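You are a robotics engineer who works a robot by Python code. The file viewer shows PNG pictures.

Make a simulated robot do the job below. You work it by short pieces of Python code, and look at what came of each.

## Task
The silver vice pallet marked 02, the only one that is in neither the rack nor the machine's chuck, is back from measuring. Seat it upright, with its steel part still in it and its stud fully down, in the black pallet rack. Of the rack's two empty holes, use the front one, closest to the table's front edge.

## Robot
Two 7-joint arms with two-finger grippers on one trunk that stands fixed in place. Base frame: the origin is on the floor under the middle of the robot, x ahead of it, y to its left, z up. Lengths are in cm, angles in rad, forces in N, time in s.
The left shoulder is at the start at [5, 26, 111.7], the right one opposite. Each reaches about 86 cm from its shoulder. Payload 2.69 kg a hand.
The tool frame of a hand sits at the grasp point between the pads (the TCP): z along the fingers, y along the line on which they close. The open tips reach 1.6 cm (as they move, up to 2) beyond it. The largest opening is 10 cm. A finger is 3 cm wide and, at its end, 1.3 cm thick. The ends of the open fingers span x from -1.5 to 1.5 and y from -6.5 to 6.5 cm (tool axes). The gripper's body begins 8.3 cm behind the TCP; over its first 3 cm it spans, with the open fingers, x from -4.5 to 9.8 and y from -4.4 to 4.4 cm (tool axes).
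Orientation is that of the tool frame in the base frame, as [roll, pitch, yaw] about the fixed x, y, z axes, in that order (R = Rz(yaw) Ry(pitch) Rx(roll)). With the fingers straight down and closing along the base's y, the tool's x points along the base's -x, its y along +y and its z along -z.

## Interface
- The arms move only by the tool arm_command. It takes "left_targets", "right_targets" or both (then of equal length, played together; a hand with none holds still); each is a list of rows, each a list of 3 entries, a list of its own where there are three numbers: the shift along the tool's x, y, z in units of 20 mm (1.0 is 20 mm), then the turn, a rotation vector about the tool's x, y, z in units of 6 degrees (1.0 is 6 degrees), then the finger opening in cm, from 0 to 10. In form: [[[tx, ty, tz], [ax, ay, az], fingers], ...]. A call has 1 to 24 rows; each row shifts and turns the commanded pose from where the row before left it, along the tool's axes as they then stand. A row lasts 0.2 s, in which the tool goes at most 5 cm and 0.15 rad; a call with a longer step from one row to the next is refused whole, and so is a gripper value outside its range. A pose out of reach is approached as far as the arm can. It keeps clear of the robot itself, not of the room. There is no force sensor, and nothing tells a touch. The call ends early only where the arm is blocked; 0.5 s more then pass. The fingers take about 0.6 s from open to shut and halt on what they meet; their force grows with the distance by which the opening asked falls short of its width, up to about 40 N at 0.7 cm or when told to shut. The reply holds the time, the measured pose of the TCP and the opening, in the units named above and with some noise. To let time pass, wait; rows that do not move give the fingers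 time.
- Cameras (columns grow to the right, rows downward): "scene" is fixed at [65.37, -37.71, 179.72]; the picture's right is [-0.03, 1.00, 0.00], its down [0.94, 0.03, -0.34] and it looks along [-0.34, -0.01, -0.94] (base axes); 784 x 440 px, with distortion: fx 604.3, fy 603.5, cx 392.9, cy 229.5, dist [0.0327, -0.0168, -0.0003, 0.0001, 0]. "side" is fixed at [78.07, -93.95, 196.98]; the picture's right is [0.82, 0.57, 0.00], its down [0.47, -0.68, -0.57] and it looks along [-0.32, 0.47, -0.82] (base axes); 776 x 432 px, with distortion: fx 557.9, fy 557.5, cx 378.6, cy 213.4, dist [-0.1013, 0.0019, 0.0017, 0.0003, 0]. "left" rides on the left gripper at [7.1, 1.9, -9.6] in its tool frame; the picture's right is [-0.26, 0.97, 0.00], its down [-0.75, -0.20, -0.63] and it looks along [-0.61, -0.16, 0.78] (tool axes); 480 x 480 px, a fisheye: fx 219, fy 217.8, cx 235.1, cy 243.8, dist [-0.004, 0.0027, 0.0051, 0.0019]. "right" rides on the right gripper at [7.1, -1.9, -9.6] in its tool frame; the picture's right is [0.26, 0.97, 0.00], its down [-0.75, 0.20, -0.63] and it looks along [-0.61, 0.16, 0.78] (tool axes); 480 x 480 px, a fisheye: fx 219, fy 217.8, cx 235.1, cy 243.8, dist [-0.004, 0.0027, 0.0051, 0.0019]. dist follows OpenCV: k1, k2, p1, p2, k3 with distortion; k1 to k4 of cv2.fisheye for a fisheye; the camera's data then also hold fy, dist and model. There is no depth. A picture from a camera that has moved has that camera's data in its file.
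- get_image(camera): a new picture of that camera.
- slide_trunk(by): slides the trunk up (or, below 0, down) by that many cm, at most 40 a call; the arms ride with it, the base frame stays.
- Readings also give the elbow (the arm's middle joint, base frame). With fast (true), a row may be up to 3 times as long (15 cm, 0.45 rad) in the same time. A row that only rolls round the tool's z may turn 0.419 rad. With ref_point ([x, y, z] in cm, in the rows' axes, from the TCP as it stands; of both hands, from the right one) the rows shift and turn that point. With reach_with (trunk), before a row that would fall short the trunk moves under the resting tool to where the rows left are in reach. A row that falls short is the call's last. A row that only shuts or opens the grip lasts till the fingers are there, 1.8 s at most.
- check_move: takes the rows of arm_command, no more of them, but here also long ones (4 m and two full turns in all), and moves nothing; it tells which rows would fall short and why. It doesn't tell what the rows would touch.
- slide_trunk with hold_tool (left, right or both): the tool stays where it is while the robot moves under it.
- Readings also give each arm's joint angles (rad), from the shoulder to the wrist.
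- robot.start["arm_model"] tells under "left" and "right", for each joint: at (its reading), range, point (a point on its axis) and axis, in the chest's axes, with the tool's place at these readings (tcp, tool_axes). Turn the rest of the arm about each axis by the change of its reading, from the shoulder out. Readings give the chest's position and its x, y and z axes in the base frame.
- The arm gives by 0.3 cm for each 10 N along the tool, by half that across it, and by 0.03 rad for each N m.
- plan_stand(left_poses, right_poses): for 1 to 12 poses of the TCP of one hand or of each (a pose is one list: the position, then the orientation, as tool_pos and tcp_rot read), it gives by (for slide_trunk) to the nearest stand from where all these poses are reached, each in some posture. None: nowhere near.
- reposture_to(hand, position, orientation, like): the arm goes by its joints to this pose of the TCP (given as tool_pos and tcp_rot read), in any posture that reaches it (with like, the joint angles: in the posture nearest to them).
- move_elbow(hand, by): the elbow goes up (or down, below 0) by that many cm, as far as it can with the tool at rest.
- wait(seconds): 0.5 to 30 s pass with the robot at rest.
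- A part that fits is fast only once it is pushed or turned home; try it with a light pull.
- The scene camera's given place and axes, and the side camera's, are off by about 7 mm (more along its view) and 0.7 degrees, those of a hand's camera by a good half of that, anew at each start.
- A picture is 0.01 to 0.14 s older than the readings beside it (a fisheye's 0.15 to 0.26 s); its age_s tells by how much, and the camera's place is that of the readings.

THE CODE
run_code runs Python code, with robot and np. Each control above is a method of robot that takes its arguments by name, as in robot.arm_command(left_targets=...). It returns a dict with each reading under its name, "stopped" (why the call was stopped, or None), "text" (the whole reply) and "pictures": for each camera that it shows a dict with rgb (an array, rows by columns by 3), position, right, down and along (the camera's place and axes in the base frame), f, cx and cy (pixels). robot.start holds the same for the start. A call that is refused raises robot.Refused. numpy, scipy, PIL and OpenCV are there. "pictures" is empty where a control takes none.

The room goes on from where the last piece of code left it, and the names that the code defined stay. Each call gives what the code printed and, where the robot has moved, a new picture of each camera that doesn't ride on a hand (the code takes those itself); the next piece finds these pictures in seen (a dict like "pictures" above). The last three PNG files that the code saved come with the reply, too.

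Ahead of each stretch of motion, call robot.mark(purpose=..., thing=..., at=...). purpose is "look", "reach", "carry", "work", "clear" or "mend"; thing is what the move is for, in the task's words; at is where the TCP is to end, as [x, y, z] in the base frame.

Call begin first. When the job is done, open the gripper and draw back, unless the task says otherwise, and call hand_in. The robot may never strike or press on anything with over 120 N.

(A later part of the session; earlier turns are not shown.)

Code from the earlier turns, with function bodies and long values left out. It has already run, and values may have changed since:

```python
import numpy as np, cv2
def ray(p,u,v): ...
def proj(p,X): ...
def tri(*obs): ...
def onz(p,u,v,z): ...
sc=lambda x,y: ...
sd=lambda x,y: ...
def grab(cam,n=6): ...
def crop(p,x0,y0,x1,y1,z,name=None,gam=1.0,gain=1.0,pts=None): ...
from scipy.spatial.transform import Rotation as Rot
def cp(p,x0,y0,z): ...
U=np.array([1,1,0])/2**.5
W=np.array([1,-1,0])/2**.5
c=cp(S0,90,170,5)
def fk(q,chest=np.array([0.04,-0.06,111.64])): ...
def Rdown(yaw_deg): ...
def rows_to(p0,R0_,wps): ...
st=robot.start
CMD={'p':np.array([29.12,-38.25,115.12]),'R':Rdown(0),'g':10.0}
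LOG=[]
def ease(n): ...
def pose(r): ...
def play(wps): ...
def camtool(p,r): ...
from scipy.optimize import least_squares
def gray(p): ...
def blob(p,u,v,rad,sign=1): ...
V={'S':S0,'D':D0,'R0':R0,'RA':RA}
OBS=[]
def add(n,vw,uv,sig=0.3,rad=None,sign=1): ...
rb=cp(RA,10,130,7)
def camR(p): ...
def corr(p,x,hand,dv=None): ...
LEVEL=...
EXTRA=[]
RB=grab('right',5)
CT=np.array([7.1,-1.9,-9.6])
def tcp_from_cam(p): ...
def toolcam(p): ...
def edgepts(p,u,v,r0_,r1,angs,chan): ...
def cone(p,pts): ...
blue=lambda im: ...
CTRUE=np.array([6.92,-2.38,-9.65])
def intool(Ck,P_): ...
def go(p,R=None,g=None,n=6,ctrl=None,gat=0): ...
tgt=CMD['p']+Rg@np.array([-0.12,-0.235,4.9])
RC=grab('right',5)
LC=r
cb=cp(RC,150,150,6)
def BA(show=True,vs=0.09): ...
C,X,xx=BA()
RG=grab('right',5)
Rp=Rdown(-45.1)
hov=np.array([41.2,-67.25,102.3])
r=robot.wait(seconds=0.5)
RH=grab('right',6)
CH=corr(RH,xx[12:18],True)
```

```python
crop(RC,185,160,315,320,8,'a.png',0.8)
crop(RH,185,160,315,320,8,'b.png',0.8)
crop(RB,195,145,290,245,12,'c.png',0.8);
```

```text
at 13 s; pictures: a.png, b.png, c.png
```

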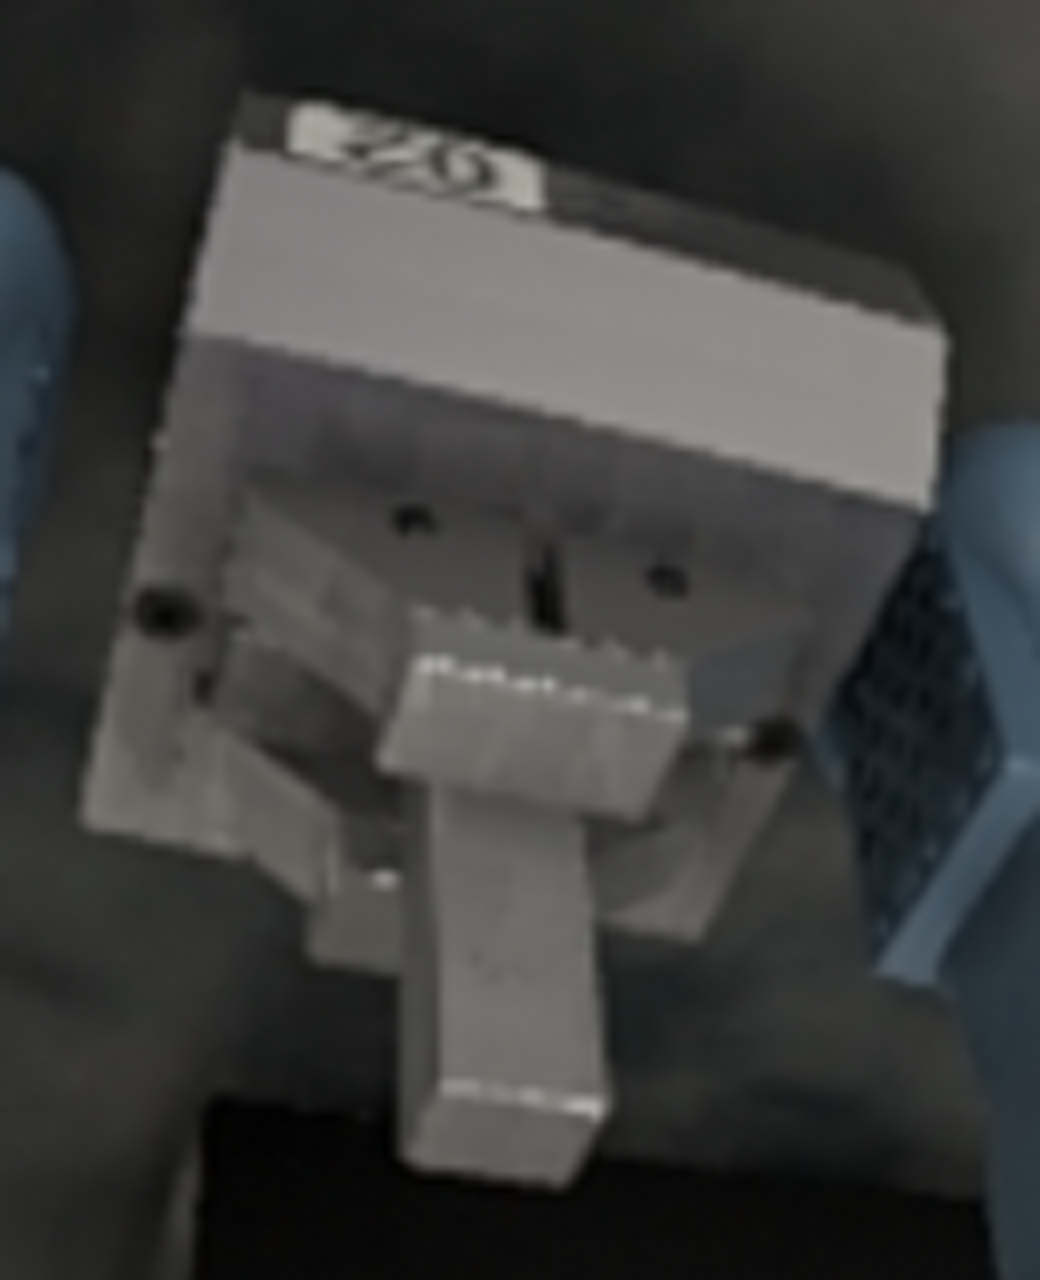

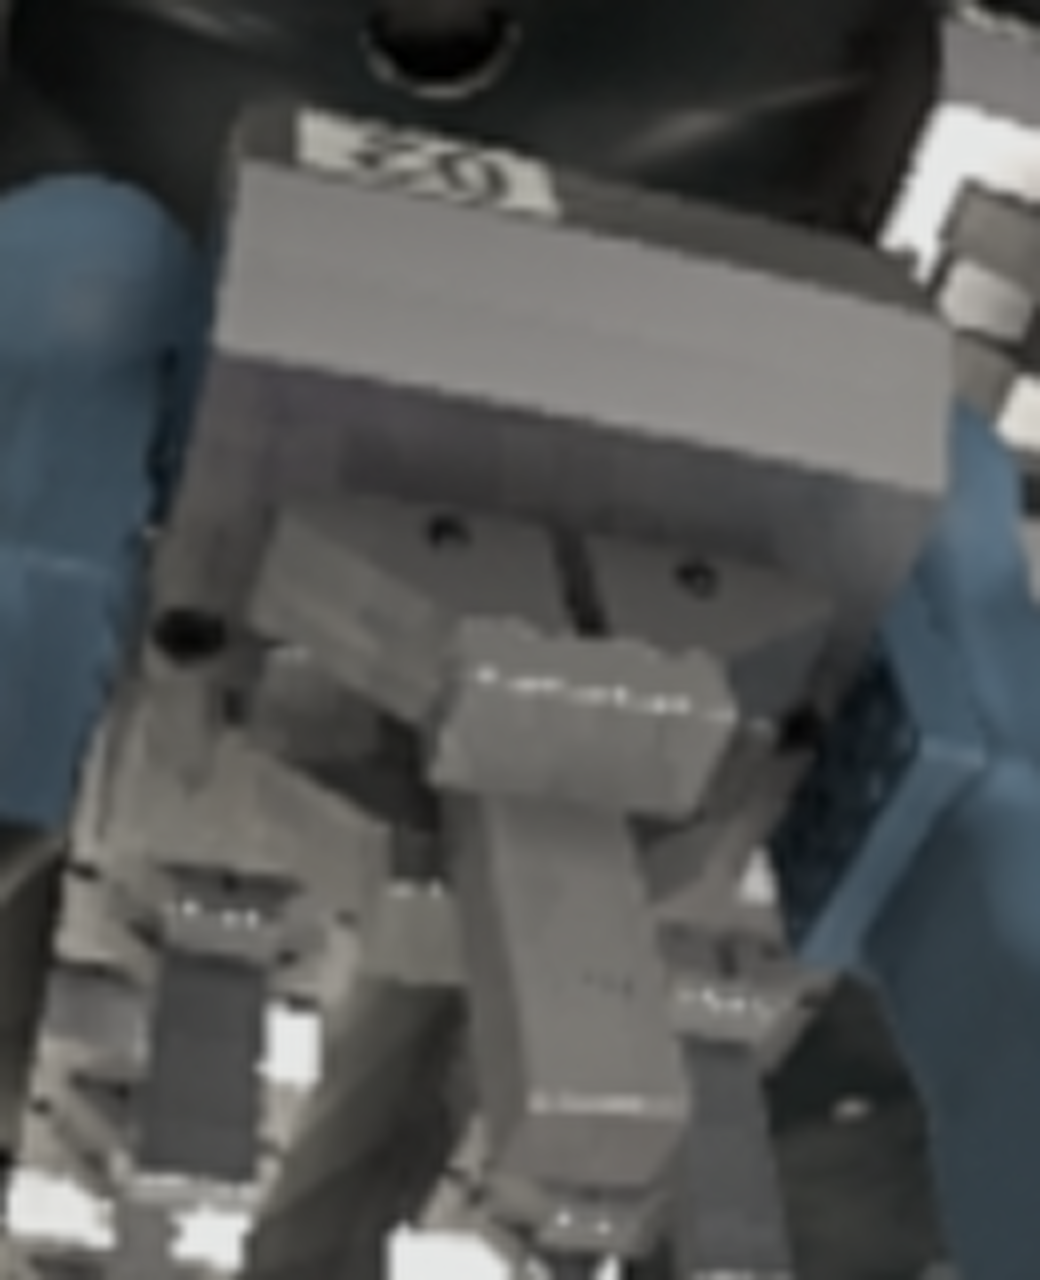

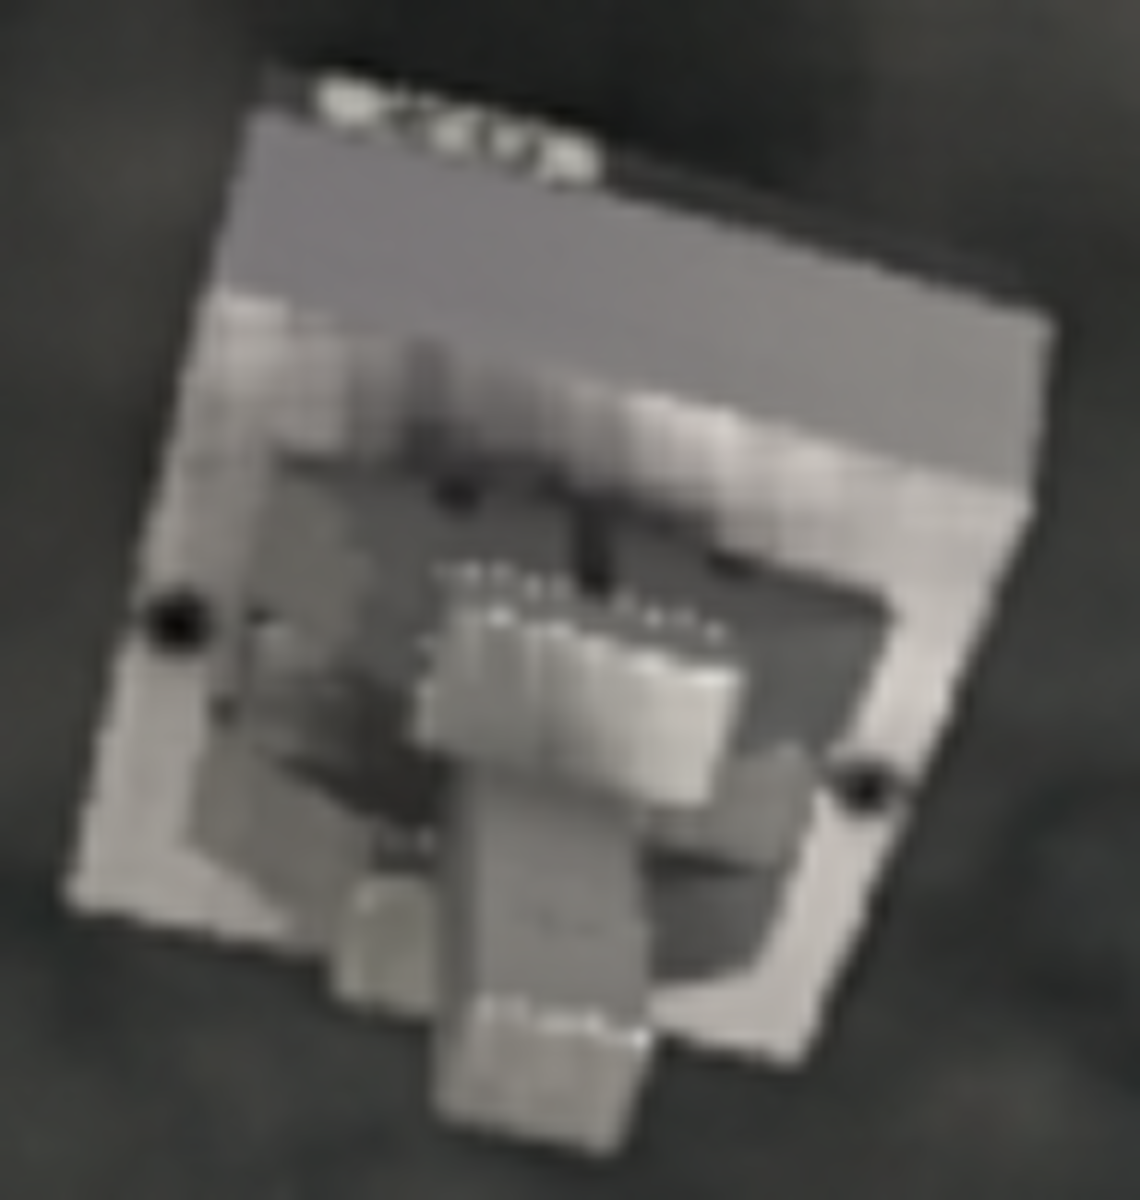

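```python
pc=cp(RC,185,160,8);ph=cp(RH,185,160,8);pb=cp(RB,195,145,12);hc=cp(RH,100,100,5)
FE={ # RB, RC, RH
'Pd1':((177,622),(166,612),(189,634)),
'Pd2':((866,787),(772,738),(797,730)),
'c1':((200,283),(184,326),(211,350)),
'c2':((1035,503),(932,511),(946,496)),
'e1':((254,110),(229,141),(241,158)),
'e2':((1057,319),(949,332),(953,324)),
'f1':((268,62),(243,87),(241,107)),
'f2':((1018,268),(903,262),(905,261)),
'j1':((457,494),(414,520),(448,531)),
'j2':((735,566),(666,580),(695,577)),
'jt1':((412,745),(377,768),(428,784)),
'jt2':((705,810),(645,820),(692,818)),
'jt3':((745,672),(689,714),(738,716)),
'jt4':((330,997),(305,957),(350,979)),
'p1':((478,1004),(441,1087),(531,1100)),
'p2':((655,1036),(611,1108),(691,1106)),
'p3':((614,1160),(568,1193),(651,1187)),
'p4':((434,1119),(401,1167),(493,1180)),
'l1':(None,(287,153),(298,163)),
'l2':(None,(546,213),(562,216)),
'l3':(None,(293,101),(299,108)),
'l4':(None,(540,155),(546,164)),
}
for n,(q1,q2,q3) in FE.items():
    sg=.25 if n[:2] in('Pd','j1','j2') else .45
    if q1: add(n,'RB',pb(*q1),sg);add(n,'RC',pc(*q2),sg)
LEVEL+= [['f1','f2'],['j1','j2'],['jt1','jt2','jt3','jt4'],['p1','p2','p3','p4']]
add('K1','RH',hc(924,247),.15,5.5);add('K2','RH',hc(177,91),.15,5);add('T1','RH',(357,184),.2,4.2);add('T0','RH',(66,108),.25,4);add('T2','RH',(291,298),.5,2.5)
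add('B1','RH',(369,284),.5,3.5);add('B2','RH',(376,286),.6)
OBS[:]=[o for o in OBS if not(o[0] in('B1','B2') and o[1]=='RH') and not(o[0]=='B1' and o[1]=='RC')]
add('Md1','RH',hc(180,282),.25);add('Md2','RH',hc(393,312),.25);add('Md2','S',c(435,367),.3);add('Md2','RA',rb(263,384),1.0);LEVEL.append(['Md1','Md2','Nd1','Nd2'])
C,X,xx=BA()
crop(RH,222,148,258,182,28,'a.png',0.55,pts=proj(C['RH'],[X['H1']+0.72*np.array([np.cos(t),np.sin(t),0]) for t in np.arange(0,6.28,.3)]+[X['H1']]));
```

```text
cost 133.0945871500329 185
scene [ 0.132 -0.409 -0.248] [-0.065 -0.224 -0.649] +- [0.303 0.337 0.322] [0.207 0.18  0.187]
side [-0.277 -0.085 -0.904] [-0.242 -0.307  0.144] +- [0.447 0.435 0.424] [0.227 0.228 0.19 ]
hand [-0.13  -0.421 -0.107] [ 0.016 -0.163 -0.064] +- [0.129 0.128 0.153] [0.123 0.153 0.177]
R0 [-0.019 -0.011  0.037] [-0.047  0.017  0.005]
RA [-0.009  0.13   0.034] [-0.032 -0.066  0.17 ]
RB [ 0.007  0.057 -0.058] [ 0.052 -0.028 -0.01 ]
RC [ 0.021 -0.09   0.119] [ 0.004 -0.032 -0.011]
RH [ 0.004 -0.054 -0.108] [-0.02   0.064 -0.113]
B1 [ 64.18  -58.091  93.609] u,w 4.31 86.46 S:0.0 D:0.1 RA:0.2 RB:0.4
B2 [ 65.676 -56.822  93.662] u,w 6.26 86.62 RA:0.2 D:0.1 RB:0.1 RC:0.3
B3 [ 71.209 -51.291  93.66 ] u,w 14.08 86.62 RA:0.0 D:0.1 RB:0.1
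B4 [ 71.209 -62.369  93.664] u,w 6.25 94.45 RA:0.1 D:0.0 RB:0.2
B5 [ 76.719 -56.834  93.659] u,w 14.06 94.44 RA:0.1 D:0.1 RB:0.1
H1 [ 41.22  -67.318  89.734] u,w -18.45 76.75 S:0.2 D:0.3 RA:0.4 R0:0.5 RB:0.3
H2 [ 45.735 -71.913  89.734] u,w -18.51 83.19 S:0.3 D:0.3 RA:0.2 R0:0.2
K1 [ 41.85  -62.456  89.917] u,w -14.57 73.76 S:0.3 D:0.0 RA:0.1 R0:0.1 RB:0.1 RC:0.1 RH:0.1
K2 [ 30.803 -73.483  89.921] u,w -30.18 73.74 D:0.1 RA:0.2 S:0.5 R0:0.3 RH:0.1
K3 [ 55.254 -75.924  89.914] u,w -14.62 92.76 S:0.0 D:0.1
Md2 [ 37.102 -71.349  93.223] u,w -24.22 76.69 RH:0.1 S:0.1 RA:1.5
Nd1 [ 45.214 -63.355  93.216] u,w -12.83 76.77 S:0.1 RA:0.6
Nd2 [ 48.158 -60.285  93.213] u,w -8.57 76.68 RB:0.1 RA:0.0 S:0.1 RC:0.1
Pd1 [ 52.441 -51.146  93.058] u,w 0.92 73.25 S:0.1 RA:0.1 D:0.0 RB:0.1 RC:0.1
Pd2 [ 55.419 -48.18   93.053] u,w 5.12 73.26 S:0.1 RA:0.2 D:0.1 RB:0.1 RC:0.2
Pt [ 53.945 -49.671  96.742] u,w 3.02 73.27 S:0.1 RA:0.5 RB:0.1 RC:0.1
T0 [ 22.45  -81.292  87.423] u,w -41.61 73.36 S:0.0 D:0.0 RH:0.0
T1 [ 51.039 -55.101  87.424] u,w -2.87 75.05 S:0.1 D:0.1 RA:0.1 RB:0.2 RH:0.2
T2 [ 64.127 -67.258  87.417] u,w -2.21 92.90 S:0.0 D:0.1 RA:0.2 R0:0.2 RB:0.3 RH:26.6
T3 [ 68.725 -71.58   87.602] u,w -2.02 99.21 R0:0.1 RA:0.1
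c1 [ 50.772 -49.895  93.038] u,w 0.62 71.18 S:0.4 D:0.5 RA:0.4 RB:0.3 RC:0.4
c2 [ 54.173 -46.52   93.039] u,w 5.41 71.20 S:0.7 D:0.8 RA:0.5 RB:0.1 RC:0.2
c3 [ 57.154 -49.44   93.024] u,w 5.45 75.37 S:0.1 D:0.5 RA:0.7 RB:0.2 RC:0.3
c4 [ 53.758 -52.853  93.029] u,w 0.64 75.39 S:0.1 D:0.5 RA:0.3 RB:0.4 RC:0.4
e1 [ 50.239 -49.333  92.074] u,w 0.64 70.41 S:0.3 RA:1.0 RB:0.3 RC:0.3
e2 [ 53.618 -45.93   92.075] u,w 5.44 70.39 S:0.3 RA:0.4 RB:0.1 RC:0.1
f1 [ 50.29  -49.374  90.844] u,w 0.65 70.47 RB:0.2 RC:0.2
f2 [ 53.697 -45.971  90.841] u,w 5.46 70.48 RB:0.1 RC:0.1
j1 [ 52.404 -49.284  93.434] u,w 2.21 71.90 RB:0.2 RC:0.2
j2 [ 53.542 -48.171  93.435] u,w 3.80 71.92 RB:0.2 RC:0.1
jt1 [ 53.075 -49.923  94.63 ] u,w 2.23 72.83 RB:0.2 RC:0.2
jt2 [ 54.202 -48.775  94.635] u,w 3.84 72.82 RB:0.1 RC:0.1
jt3 [ 53.57  -48.214  94.638] u,w 3.79 71.97 RB:0.2 RC:0.2
jt4 [ 54.238 -51.137  94.632] u,w 2.19 74.51 RB:0.1 RC:0.1
p1 [ 53.384 -49.717  96.776] u,w 2.59 72.90 RB:0.3 RC:0.2
p2 [ 53.958 -49.083  96.781] u,w 3.45 72.86 RB:0.1 RC:0.1
p3 [ 54.517 -49.593  96.788] u,w 3.48 73.62 RB:0.2 RC:0.2
p4 [ 53.866 -50.224  96.784] u,w 2.58 73.60 RB:0.1 RC:0.1
at 13 s; pictures: a.png
```

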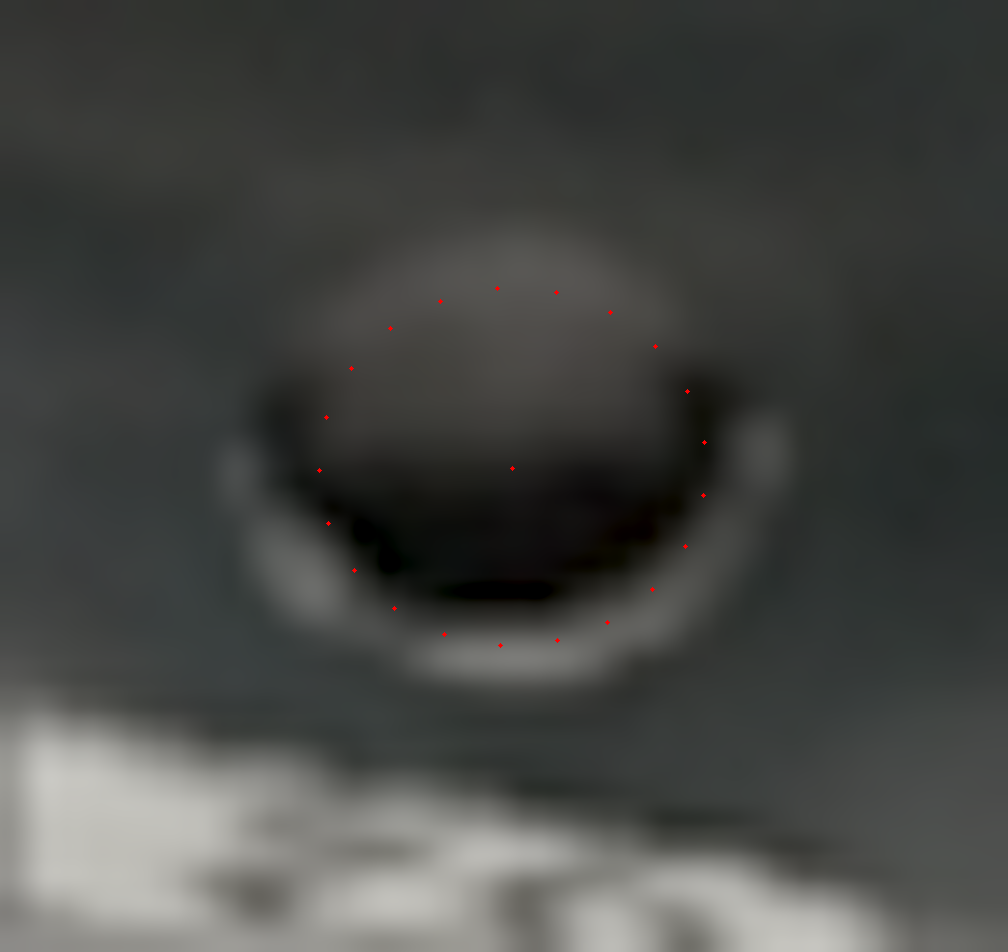

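```python
OBS[:]=[o for o in OBS if not(o[0]=='T2' and o[1]=='RH')]
add('H1','RH',cp(RH,222,148,28)(503,433),.4)
C,X,xx=BA(False)
print('H1',X['H1'],X['H1']@U,X['H1']@W)
# pallet model: origin top centre, axes u,w->(U, -W, z) right-handed
O=(X['Pd1']+X['Pd2'])/2; O[:2]=np.mean([O[:2],np.mean([X[n][:2] for n in('c1','c2','c3','c4')],0)],0)
e=(X['Pd2']-X['Pd1'])+(X['c2']-X['c1'])+(X['e2']-X['e1'])+(X['c3']-X['c4']);e[2]=0;e/=np.linalg.norm(e)
RP0=np.stack([e,np.cross([0,0,1],e),[0,0,1]],1);print('pallet yaw',np.degrees(np.arctan2(e[1],e[0])),O)
M={n:RP0.T@(X[n]-O) for n in FE if n in X}
yf=(M['e1'][1]+M['e2'][1])/2
for n in('l1','l2','l3','l4'):
    o,d=ray(C['RC'],*pc(*FE[n][1])[1:]);o=RP0.T@(o-O);d=RP0.T@d;M[n]=o+d*(yf-o[1])/d[1]
STUD=np.array([0,0,X['T1'][2]-0.1-O[2]]);print('stud',STUD)
def pnp(Ck,obs,R0_,t0,show=True):
    ns=list(obs);Pm=np.array([M[n] for n in ns]);uv=np.array([obs[n] for n in ns])
    sg=np.array([[.25 if n[:2] in('Pd','j1','j2') else .45] for n in ns])
    f=lambda x:((proj(Ck,Pm@(Rot.from_rotvec(x[3:]).as_matrix()@R0_).T+t0+x[:3])-uv)/sg).ravel()
    s_=least_squares(f,np.zeros(6),loss='soft_l1',f_scale=1.5)
    R=Rot.from_rotvec(s_.x[3:]).as_matrix()@R0_;t=t0+s_.x[:3]
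    if show: print('rms',np.sqrt(np.mean((s_.fun.reshape(-1,2)*sg)**2)),'sd',np.sqrt(np.diag(np.linalg.inv(s_.jac.T@s_.jac)))*[1,1,1,57.3,57.3,57.3])
    return R,t
obsH={n:ph(*FE[n][2])[1:] for n in FE}
RPh,tPh=pnp(C['RH'],obsH,RP0,hov+[0,0,0.7])
def rep(R,t,Ck):
    up=R[:,2];s_=t+R@STUD
    print('top u,w,z',t@U,t@W,t[2],'| tilt(deg) top toward u,w',np.degrees(up@U),np.degrees(up@W),'yaw',np.degrees(np.arctan2(R[1,0],R[0,0])),'| stud u,w,z',s_@U,s_@W,s_[2])
    print('in tool top',intool(Ck,t)[0],'stud',intool(Ck,s_)[0])
rep(RPh,tPh,C['RH'])
Rt=intool(C['RH'],tPh)[1];print('tcp',C['RH']['position']-Rt@CTRUE,np.degrees(Rot.from_matrix(Rt@Rp.T).as_rotvec()))
crop(RH,185,160,315,320,8,'a.png',0.8,pts=proj(C['RH'],np.array(list(M.values()))@RPh.T+tPh));
```

```text
H1 [ 41.168 -67.314  89.691] -18.48848560234951 76.7085262619178
pallet yaw 45.01421862077634 [ 53.947 -49.663  93.068]
stud [ 0.     0.    -5.726]
rms 0.4330455430251604 sd [0.015 0.01  0.025 0.231 0.35  0.24 ]
top u,w,z -18.239115224574533 76.74022259388708 103.03098431380404 | tilt(deg) top toward u,w 3.8959148572132305 -1.4103936174156153 yaw 45.059771078716004 | stud u,w,z -18.62843453866893 76.88116342443905 97.32039959790373
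in tool top [[ 0.002  0.175 -0.782]] stud [[-0.136 -0.21   4.929]]
tcp [ 41.244 -67.286 102.249] [-0.057 -0.009 -0.173]
at 13 s; pictures: a.png
```

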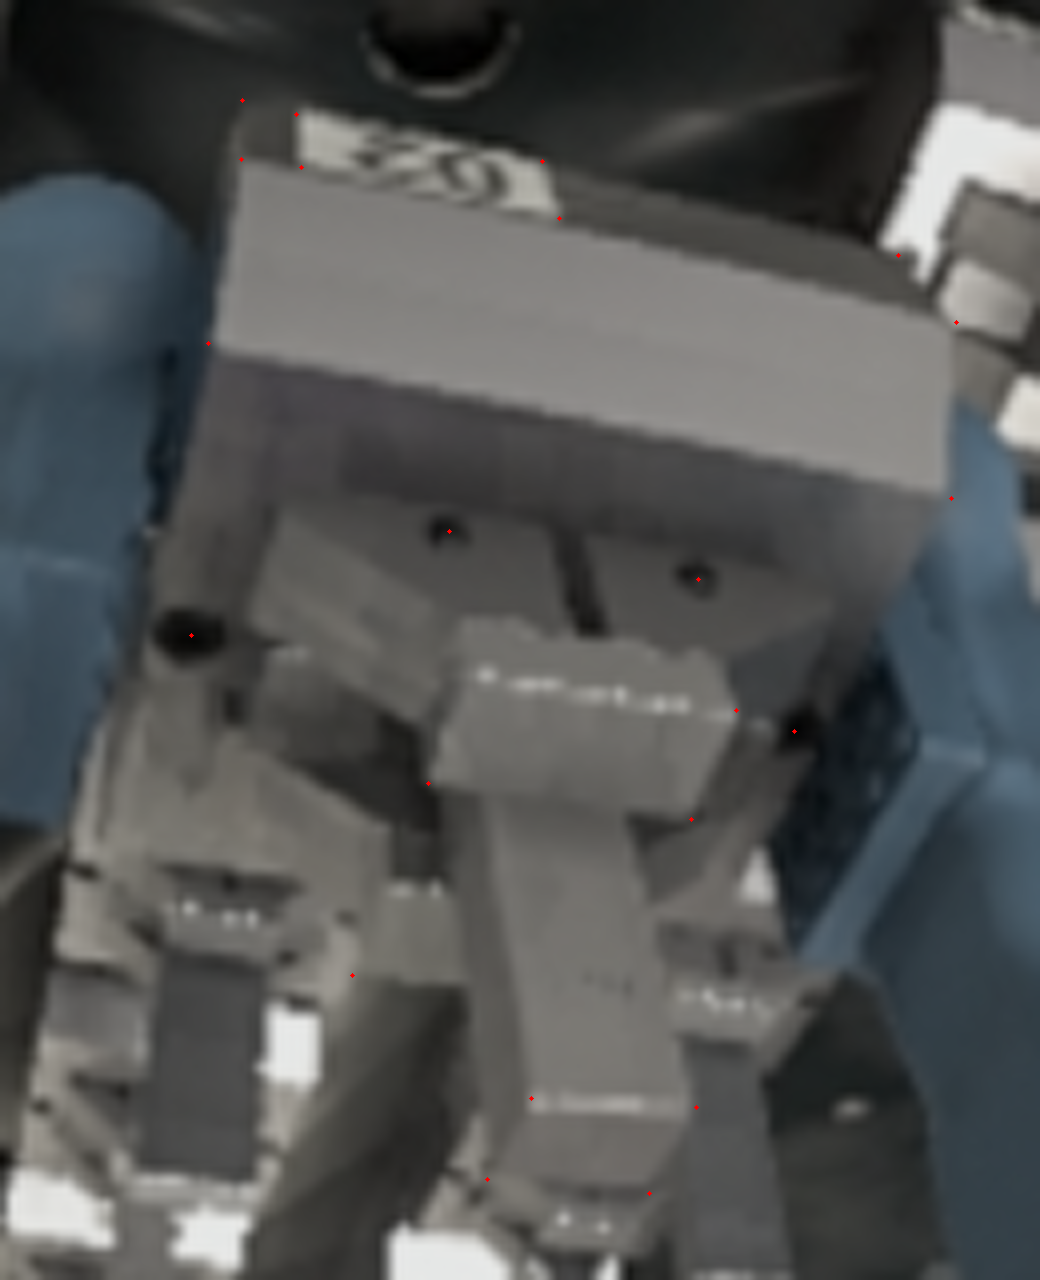

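```python
HOLE=-18.50*U+76.69*W; ZR=89.8
Rdes=Rot.from_euler('z',44.9,degrees=True).as_matrix()
def target(Rc,tc,ztop,Rd=Rdes):
    dR=Rd@Rc.T; td=HOLE+[0,0,ztop]
    return td+dR@(CMD['p']-tc), dR@CMD['R']
p1_,R1_=target(RPh,tPh,ZR+0.7-STUD[2]);print(p1_,np.degrees(Rot.from_matrix(R1_@CMD['R'].T).as_rotvec()))
print(robot.check_move(right_targets=rows_to(CMD['p'],CMD['R'],[(p1_,R1_,3.5),(p1_-[0,0,3.6],R1_,3.5)]))['text'])
robot.mark(purpose='carry',thing='silver vice pallet 02',at=(p1_-[0,0,3.0]).tolist())
r=go(p1_,R1_,3.5,n=8)
r=robot.wait(seconds=0.5);LI=r;print(r['right_tool_pos'],r['right_opening'])
RI=grab('right',6);V['RI']=RI
CI=corr(RI,xx[12:18],True)
crop(RI,0,0,480,480,2,'a.png',0.7,pts=proj(CI,[X[n] for n in X if n[0] in 'TKNMH']))
crop(RI,185,160,315,320,8,'b.png',0.8);
```

```text
[ 41.002 -67.35   95.486] [ 3.752 -1.766 -0.208]
every row is in reach
stopped None t 15.3 pos [ 40.96 -67.23  95.4 ] err [-0.042  0.12  -0.086] roterr(deg) [-0.331  0.11   0.198] open 4.51 q [-0.389, 1.878, 0.119, 1.22, -1.133, 1.401, -2.667] chest [0.07, -0.1, 111.64]
[40.96, -67.22, 95.41] 4.51
at 16 s; pictures: scene, side, a.png, b.png
```

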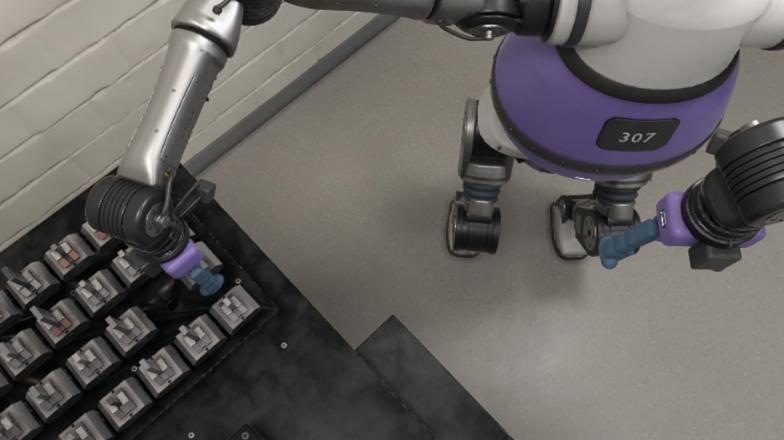

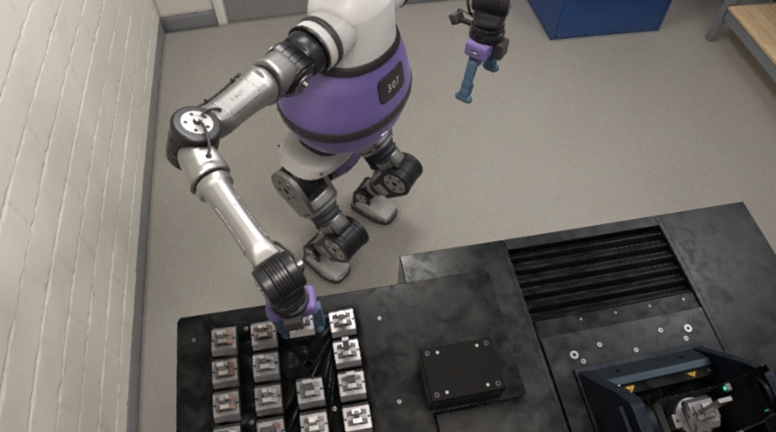

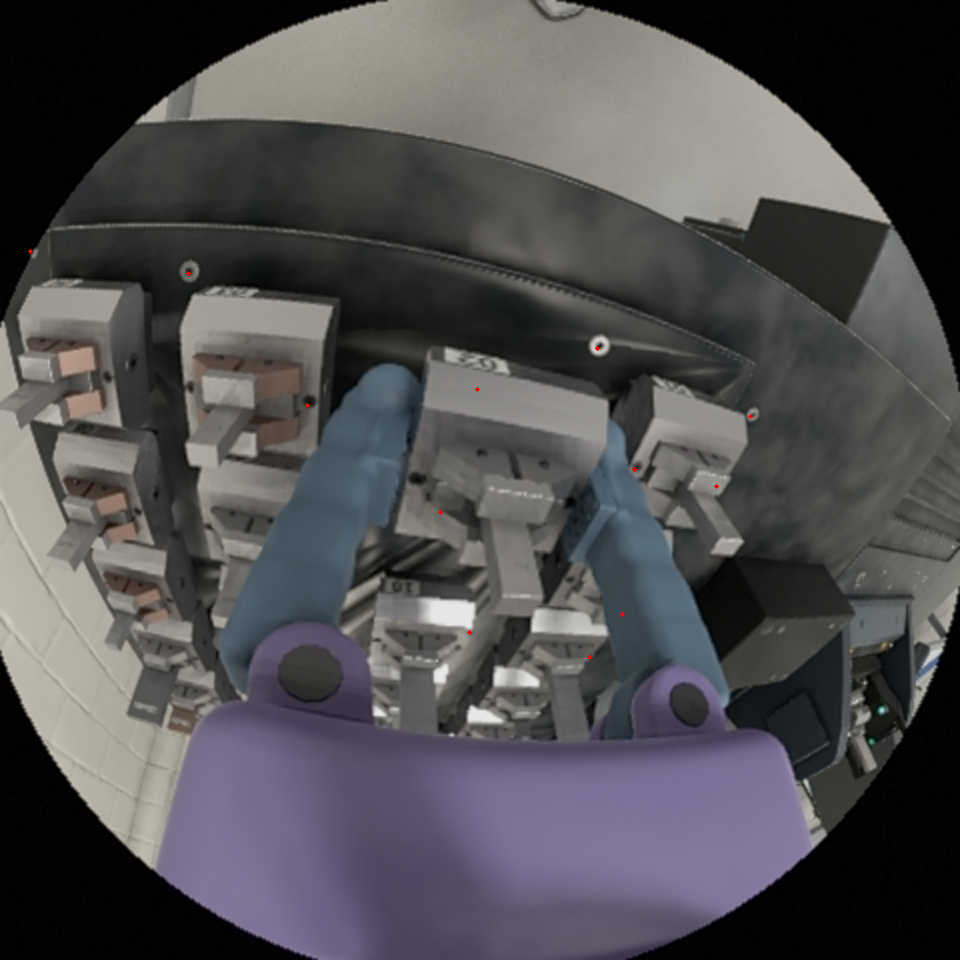

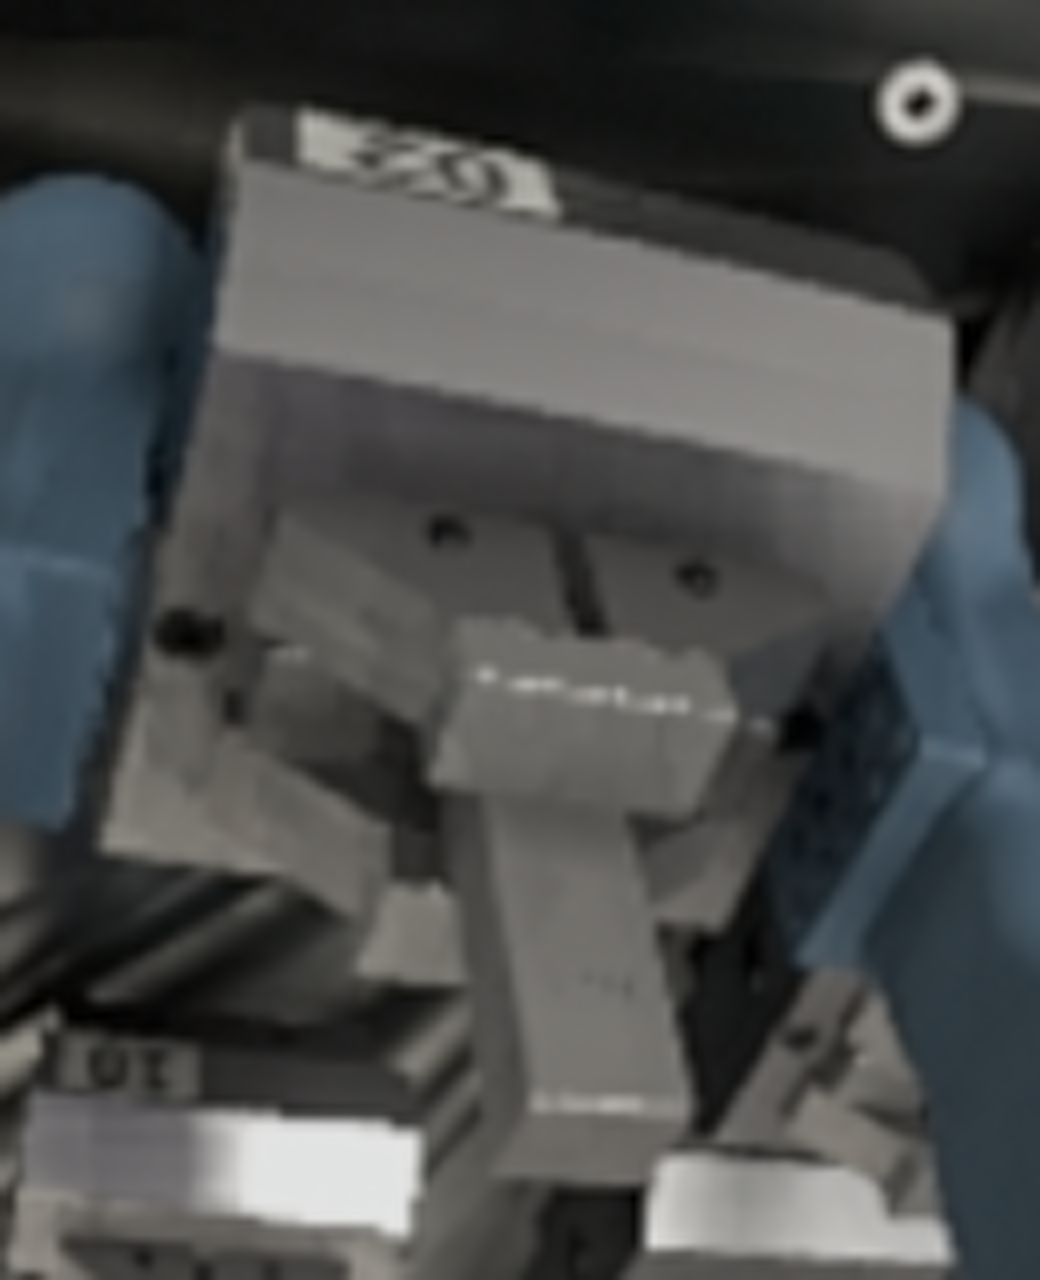

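```python
add('K1','RI',(299.3,172.3),.15,7);add('K2','RI',(94.5,135),.15,6.3);add('T1','RI',(376.3,207),.25,4.5)
add('Md2','RI',(154.5,200.5),.25,3.8,-1);add('Md1','RI',(95.5,193),.3,3,-1);add('Nd1','RI',(318.5,234),.4,3,-1)
for n,q in [('c3',(718,933)),('c4',(100,851))]:
    M[n]=RP0.T@(X[n]-O);obsH[n]=ph(*q)[1:]
C,X,xx=BA(False)
for n in ['K1','K2','T1','Md1','Md2','Nd1','Nd2','H1']:
    print(n,'%.2f %.2f %.2f'%(X[n]@U,X[n]@W,X[n][2]),' '.join('%s:%.1f'%(o[1],np.linalg.norm(proj(C[o[1]],X[n])[0]-o[2:4])) for o in OBS if o[0]==n))
print(xx[12:18],xx[18:18+36].reshape(-1,6))
RPi,tPi=pnp(C['RI'],obsH,RP0,CMD['p']+[0,0,0.7]);rep(RPi,tPi,C['RI'])
Rt=intool(C['RI'],tPi)[1];print('tcp err',C['RI']['position']-Rt@CTRUE-CMD['p'],np.degrees(Rot.from_matrix(Rt@CMD['R'].T).as_rotvec()))
crop(RI,60,120,400,290,4,'a.png',0.7,pts=[o[2:4] for o in OBS if o[1]=='RI']);
```

```text
moved Md1 RI 95.5 193 94.42619749710488 192.9998838911805
moved Nd1 RI 318.5 234 318.05745841904894 232.94223890422805
K1 -14.55 73.74 89.94 S:0.2 D:0.0 RA:0.1 R0:0.1 RB:0.0 RC:0.1 RH:0.0 RI:0.0
K2 -30.16 73.73 89.94 D:0.1 RA:0.3 S:0.5 R0:0.4 RH:0.1 RI:0.1
T1 -2.86 75.04 87.46 S:0.1 D:0.1 RA:0.0 RB:0.2 RH:0.1 RI:0.0
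Md1 -28.38 76.75 93.24 RH:0.2 RI:0.2
Md2 -24.21 76.66 93.24 RH:0.1 S:0.0 RA:1.5 RI:0.1
Nd1 -12.81 76.76 93.24 S:0.1 RA:0.6 RI:0.1
Nd2 -8.57 76.67 93.24 RB:0.1 RA:0.0 S:0.1 RC:0.1
H1 -18.48 76.69 89.70 S:0.4 D:0.2 RA:0.3 R0:0.8 RB:0.7 RH:0.6
[-0.14  -0.421 -0.121 -0.    -0.003  0.   ] [[-0.016 -0.005  0.029 -0.001  0.001  0.   ]
 [-0.012  0.141  0.024 -0.    -0.001  0.003]
 [ 0.001  0.07  -0.061  0.001 -0.     0.   ]
 [ 0.018 -0.074  0.119  0.    -0.001  0.   ]
 [-0.032 -0.018 -0.102 -0.001  0.    -0.002]
 [ 0.045 -0.069  0.017 -0.     0.    -0.002]]
rms 0.4453189270217704 sd [0.014 0.008 0.021 0.197 0.279 0.201]
top u,w,z -18.555790224964905 76.7059749386297 96.17846898725497 | tilt(deg) top toward u,w 0.5139823851024913 0.46587003838825447 yaw 44.905131627154944 | stud u,w,z -18.60715255626797 76.6594204808323 90.45331342282704
in tool top [[-0.011  0.165 -0.758]] stud [[-0.111 -0.246  4.952]]
tcp err [ 0.011 -0.071 -0.073] [-0.17   0.242  0.114]
at 16 s; pictures: a.png
```

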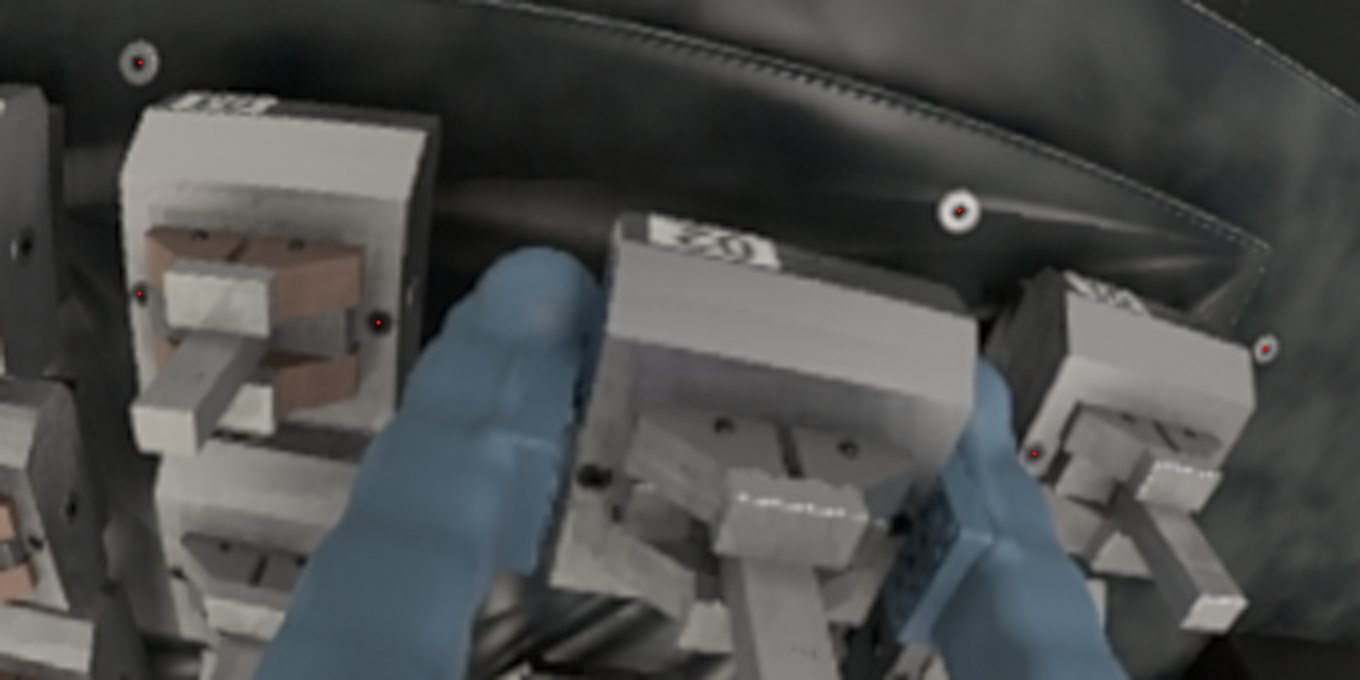

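```python
HOLE=-18.50*U+76.70*W
p2_,R2_=target(RPi,tPi,tPi[2]-1.6);print(p2_-CMD['p'])
robot.mark(purpose='carry',thing='silver vice pallet 02',at=(p2_-[0,0,1.4]).tolist())
z0=CMD['p'][2]
r=play([(np.array([p2_[0],p2_[1],z0-dz]),R2_,3.5) for dz in (0.1,0.3,0.6,0.95,1.3,1.6)])
RJ=grab('right',4);LJ=r
crop(RJ,60,120,400,330,4,'a.png',0.7);
def locate(p,guess_from=None):
    Ck=corr(p,xx[12:18],True);ob={}
    for n,rad,sg in [('K1',7.5,1),('K2',6.5,1),('T1',4.5,1),('Md2',4.5,-1),('Md1',3.2,-1),('Nd1',3.2,-1)]:
        g=proj(Ck,X[n])[0] if guess_from is None or n not in guess_from else guess_from[n]
        if g is None: continue
        q=np.array(blob(p,*g,rad,sg))
        if np.linalg.norm(q-g)<4.5: ob[n]=q
    f=lambda x:np.concatenate([((proj(corr(p,xx[12:18],True,x),[X[n] for n in ob])-np.array(list(ob.values())))/.25).ravel(),x[:3]/.12,x[3:]/.003])
    s_=least_squares(f,np.zeros(6),loss='soft_l1');print(list(ob),s_.x,np.round(s_.fun[:-6]*.25,1))
    return corr(p,xx[12:18],True,s_.x)
CJ=locate(RJ)
def track(p,ref,obs,h=5):
    g0=gray(ref).astype(np.float32);g1=gray(p).astype(np.float32);out={}
    up=lambda g:cv2.resize(g,None,fx=4,fy=4,interpolation=cv2.INTER_CUBIC)
    G0,G1=up(g0),up(g1)
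    for n,(u,v) in obs.items():
        cu,cv_=int(round((u+.5)*4-.5)),int(round((v+.5)*4-.5));H=h*4;S_=40
        T=G0[cv_-H:cv_+H+1,cu-H:cu+H+1];I=G1[cv_-H-S_:cv_+H+S_+1,cu-H-S_:cu+H+S_+1]
        m=cv2.matchTemplate(I,T,cv2.TM_CCOEFF_NORMED);_,mx,_,lc=cv2.minMaxLoc(m)
        if mx>0.85: out[n]=(u+(lc[0]-S_)/4,v+(lc[1]-S_)/4)
    return out
oJ=track(RJ,RI,obsH);print({n:np.round(np.array(oJ[n])-obsH[n],2).tolist() for n in oJ})
RPj,tPj=pnp(CJ,oJ,RP0,CMD['p']+[0,0,0.7]);rep(RPj,tPj,CJ)
```

```text
[ 0.044  0.044 -1.601]
stopped None t 17.4 pos [ 41.23 -67.27  93.96] err [0.184 0.036 0.074] roterr(deg) [-0.247 -0.048  0.243] open 4.51 q [-0.396, 1.854, 0.112, 1.239, -1.147, 1.36, -2.662] chest [0.06, -0.1, 111.64]
['K1', 'K2', 'T1', 'Md2', 'Md1', 'Nd1'] [ 0.026  0.011 -0.176  0.003  0.001  0.   ] [-0.1  0.   0.  -0.4  0.1 -0.1 -0.2  0.1  0.5  0.1  0.   0.1]
{'Pd1': [0.0, 0.0], 'Pd2': [0.0, 0.0], 'c1': [0.0, 0.0], 'c2': [0.0, 0.0], 'e1': [1.25, 0.75], 'e2': [0.0, -0.25], 'f2': [0.0, 0.0], 'j1': [0.0, 0.0], 'j2': [0.0, 0.0], 'jt1': [0.0, 0.0], 'jt2': [0.0, 0.0], 'jt3': [0.0, 0.0], 'jt4': [-0.25, 10.0], 'p1': [0.0, 0.0], 'p2': [0.25, 0.0], 'p3': [1.75, 10.0], 'l1': [0.0, 0.0], 'l2': [0.0, 0.0], 'l3': [0.0, 0.0], 'l4': [0.0, 0.0], 'c3': [0.0, -0.25], 'c4': [0.0, 0.0]}
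rms 2.1717058968396534 sd [0.016 0.009 0.024 0.211 0.302 0.209]
top u,w,z -18.500057067956092 76.70953019357047 94.57076614170806 | tilt(deg) top toward u,w -0.203881391860871 0.0005313362652828578 yaw 44.93882542301786 | stud u,w,z -18.47968317208182 76.7094770970635 88.8452271675096
in tool top [[-0.001  0.162 -0.772]] stud [[-0.085 -0.25   4.939]]
at 17 s; pictures: scene, side, a.png
```

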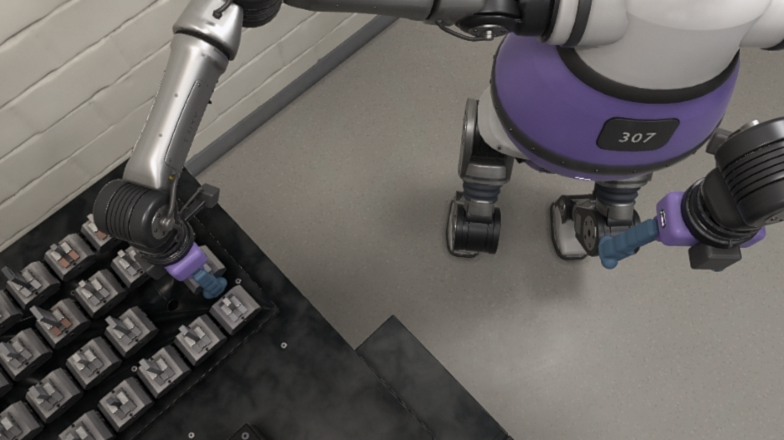

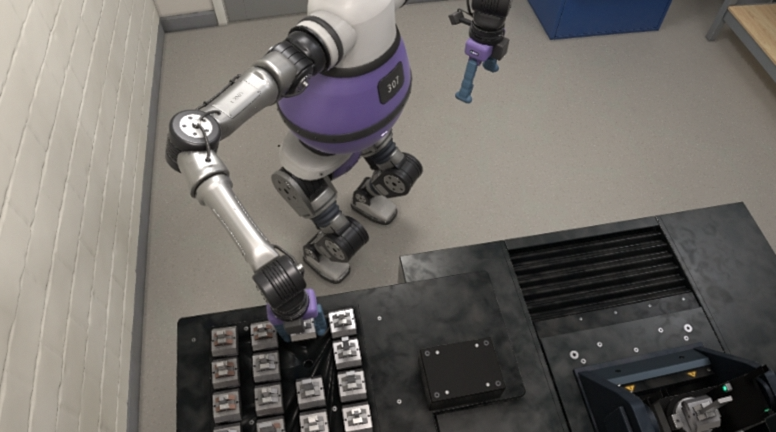

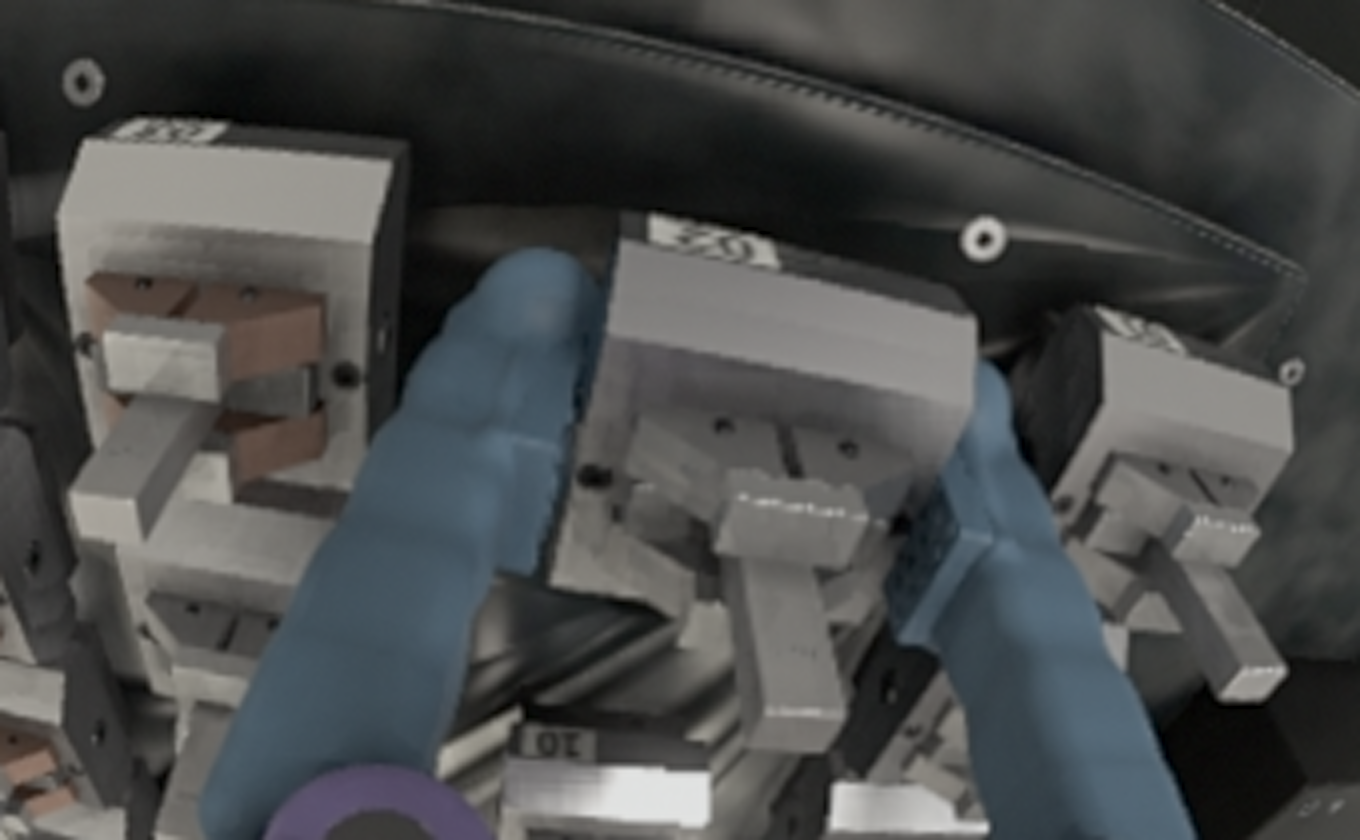

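```python
p3_=CMD['p']-[0,0,1.33+0.3]
robot.mark(purpose='carry',thing='silver vice pallet 02',at=(p3_+[0,0,0.3]).tolist())
r=go(p3_,None,3.5,n=6)
RK=grab('right',4);LK=r
crop(RK,30,120,430,350,3,'a.png',0.7);
CK=locate(RK)
def trk(p):
    o=track(p,RI,{n:obsH[n] for n in obsH if n not in('jt4','p3','p4','e1','f1')});return o
oK=trk(RK);print({n:np.round(np.array(oK[n])-obsH[n],2).tolist() for n in oK})
RPk,tPk=pnp(CK,oK,RP0,CMD['p']+[0,0,0.7]);rep(RPk,tPk,CK)
print('fk dz',fk(LK['right_joint angles'])[0]-fk(LJ['right_joint angles'])[0])
```

```text
stopped None t 18.7 pos [ 41.06 -67.22  92.74] err [0.014 0.086 0.484] roterr(deg) [-0.651  0.115  0.191] open 4.51 q [-0.429, 1.85, 0.113, 1.244, -1.15, 1.33, -2.658] chest [0.01, -0.02, 111.66]
['K1', 'K2', 'T1', 'Md2', 'Md1', 'Nd1'] [-0.06   0.054 -0.052  0.003 -0.001 -0.   ] [-0.1 -0.1  0.  -0.3  0.   0.2 -0.3 -0.   1.3  0.2  0.1 -0. ]
{'Pd1': [0.0, 0.0], 'Pd2': [0.25, 0.0], 'c1': [0.0, 0.0], 'c2': [0.0, 0.0], 'e2': [0.0, -0.25], 'f2': [0.25, 0.0], 'j1': [0.0, 0.0], 'j2': [0.0, 0.0], 'jt1': [0.0, 0.0], 'jt2': [0.0, 0.0], 'jt3': [0.0, 0.25], 'p1': [0.0, 0.25], 'p2': [-7.75, -7.75], 'l1': [0.0, 0.0], 'l2': [0.0, 0.0], 'l3': [0.0, 0.0], 'l4': [0.0, 0.0], 'c3': [-0.25, -0.5], 'c4': [0.0, 0.0]}
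rms 1.8761173611936004 sd [0.018 0.01  0.025 0.256 0.317 0.239]
top u,w,z -18.498696744519744 76.66115012171909 93.37457875151135 | tilt(deg) top toward u,w -0.12764682809897374 0.0867069473819141 yaw 44.923560112928406 | stud u,w,z -18.48594097921604 76.65248548439534 87.64902429294322
in tool top [[-0.015  0.166 -0.739]] stud [[-0.07  -0.228  4.973]]
fk dz [-0.07  -0.045 -1.357]
at 19 s; pictures: scene, side, a.png
```

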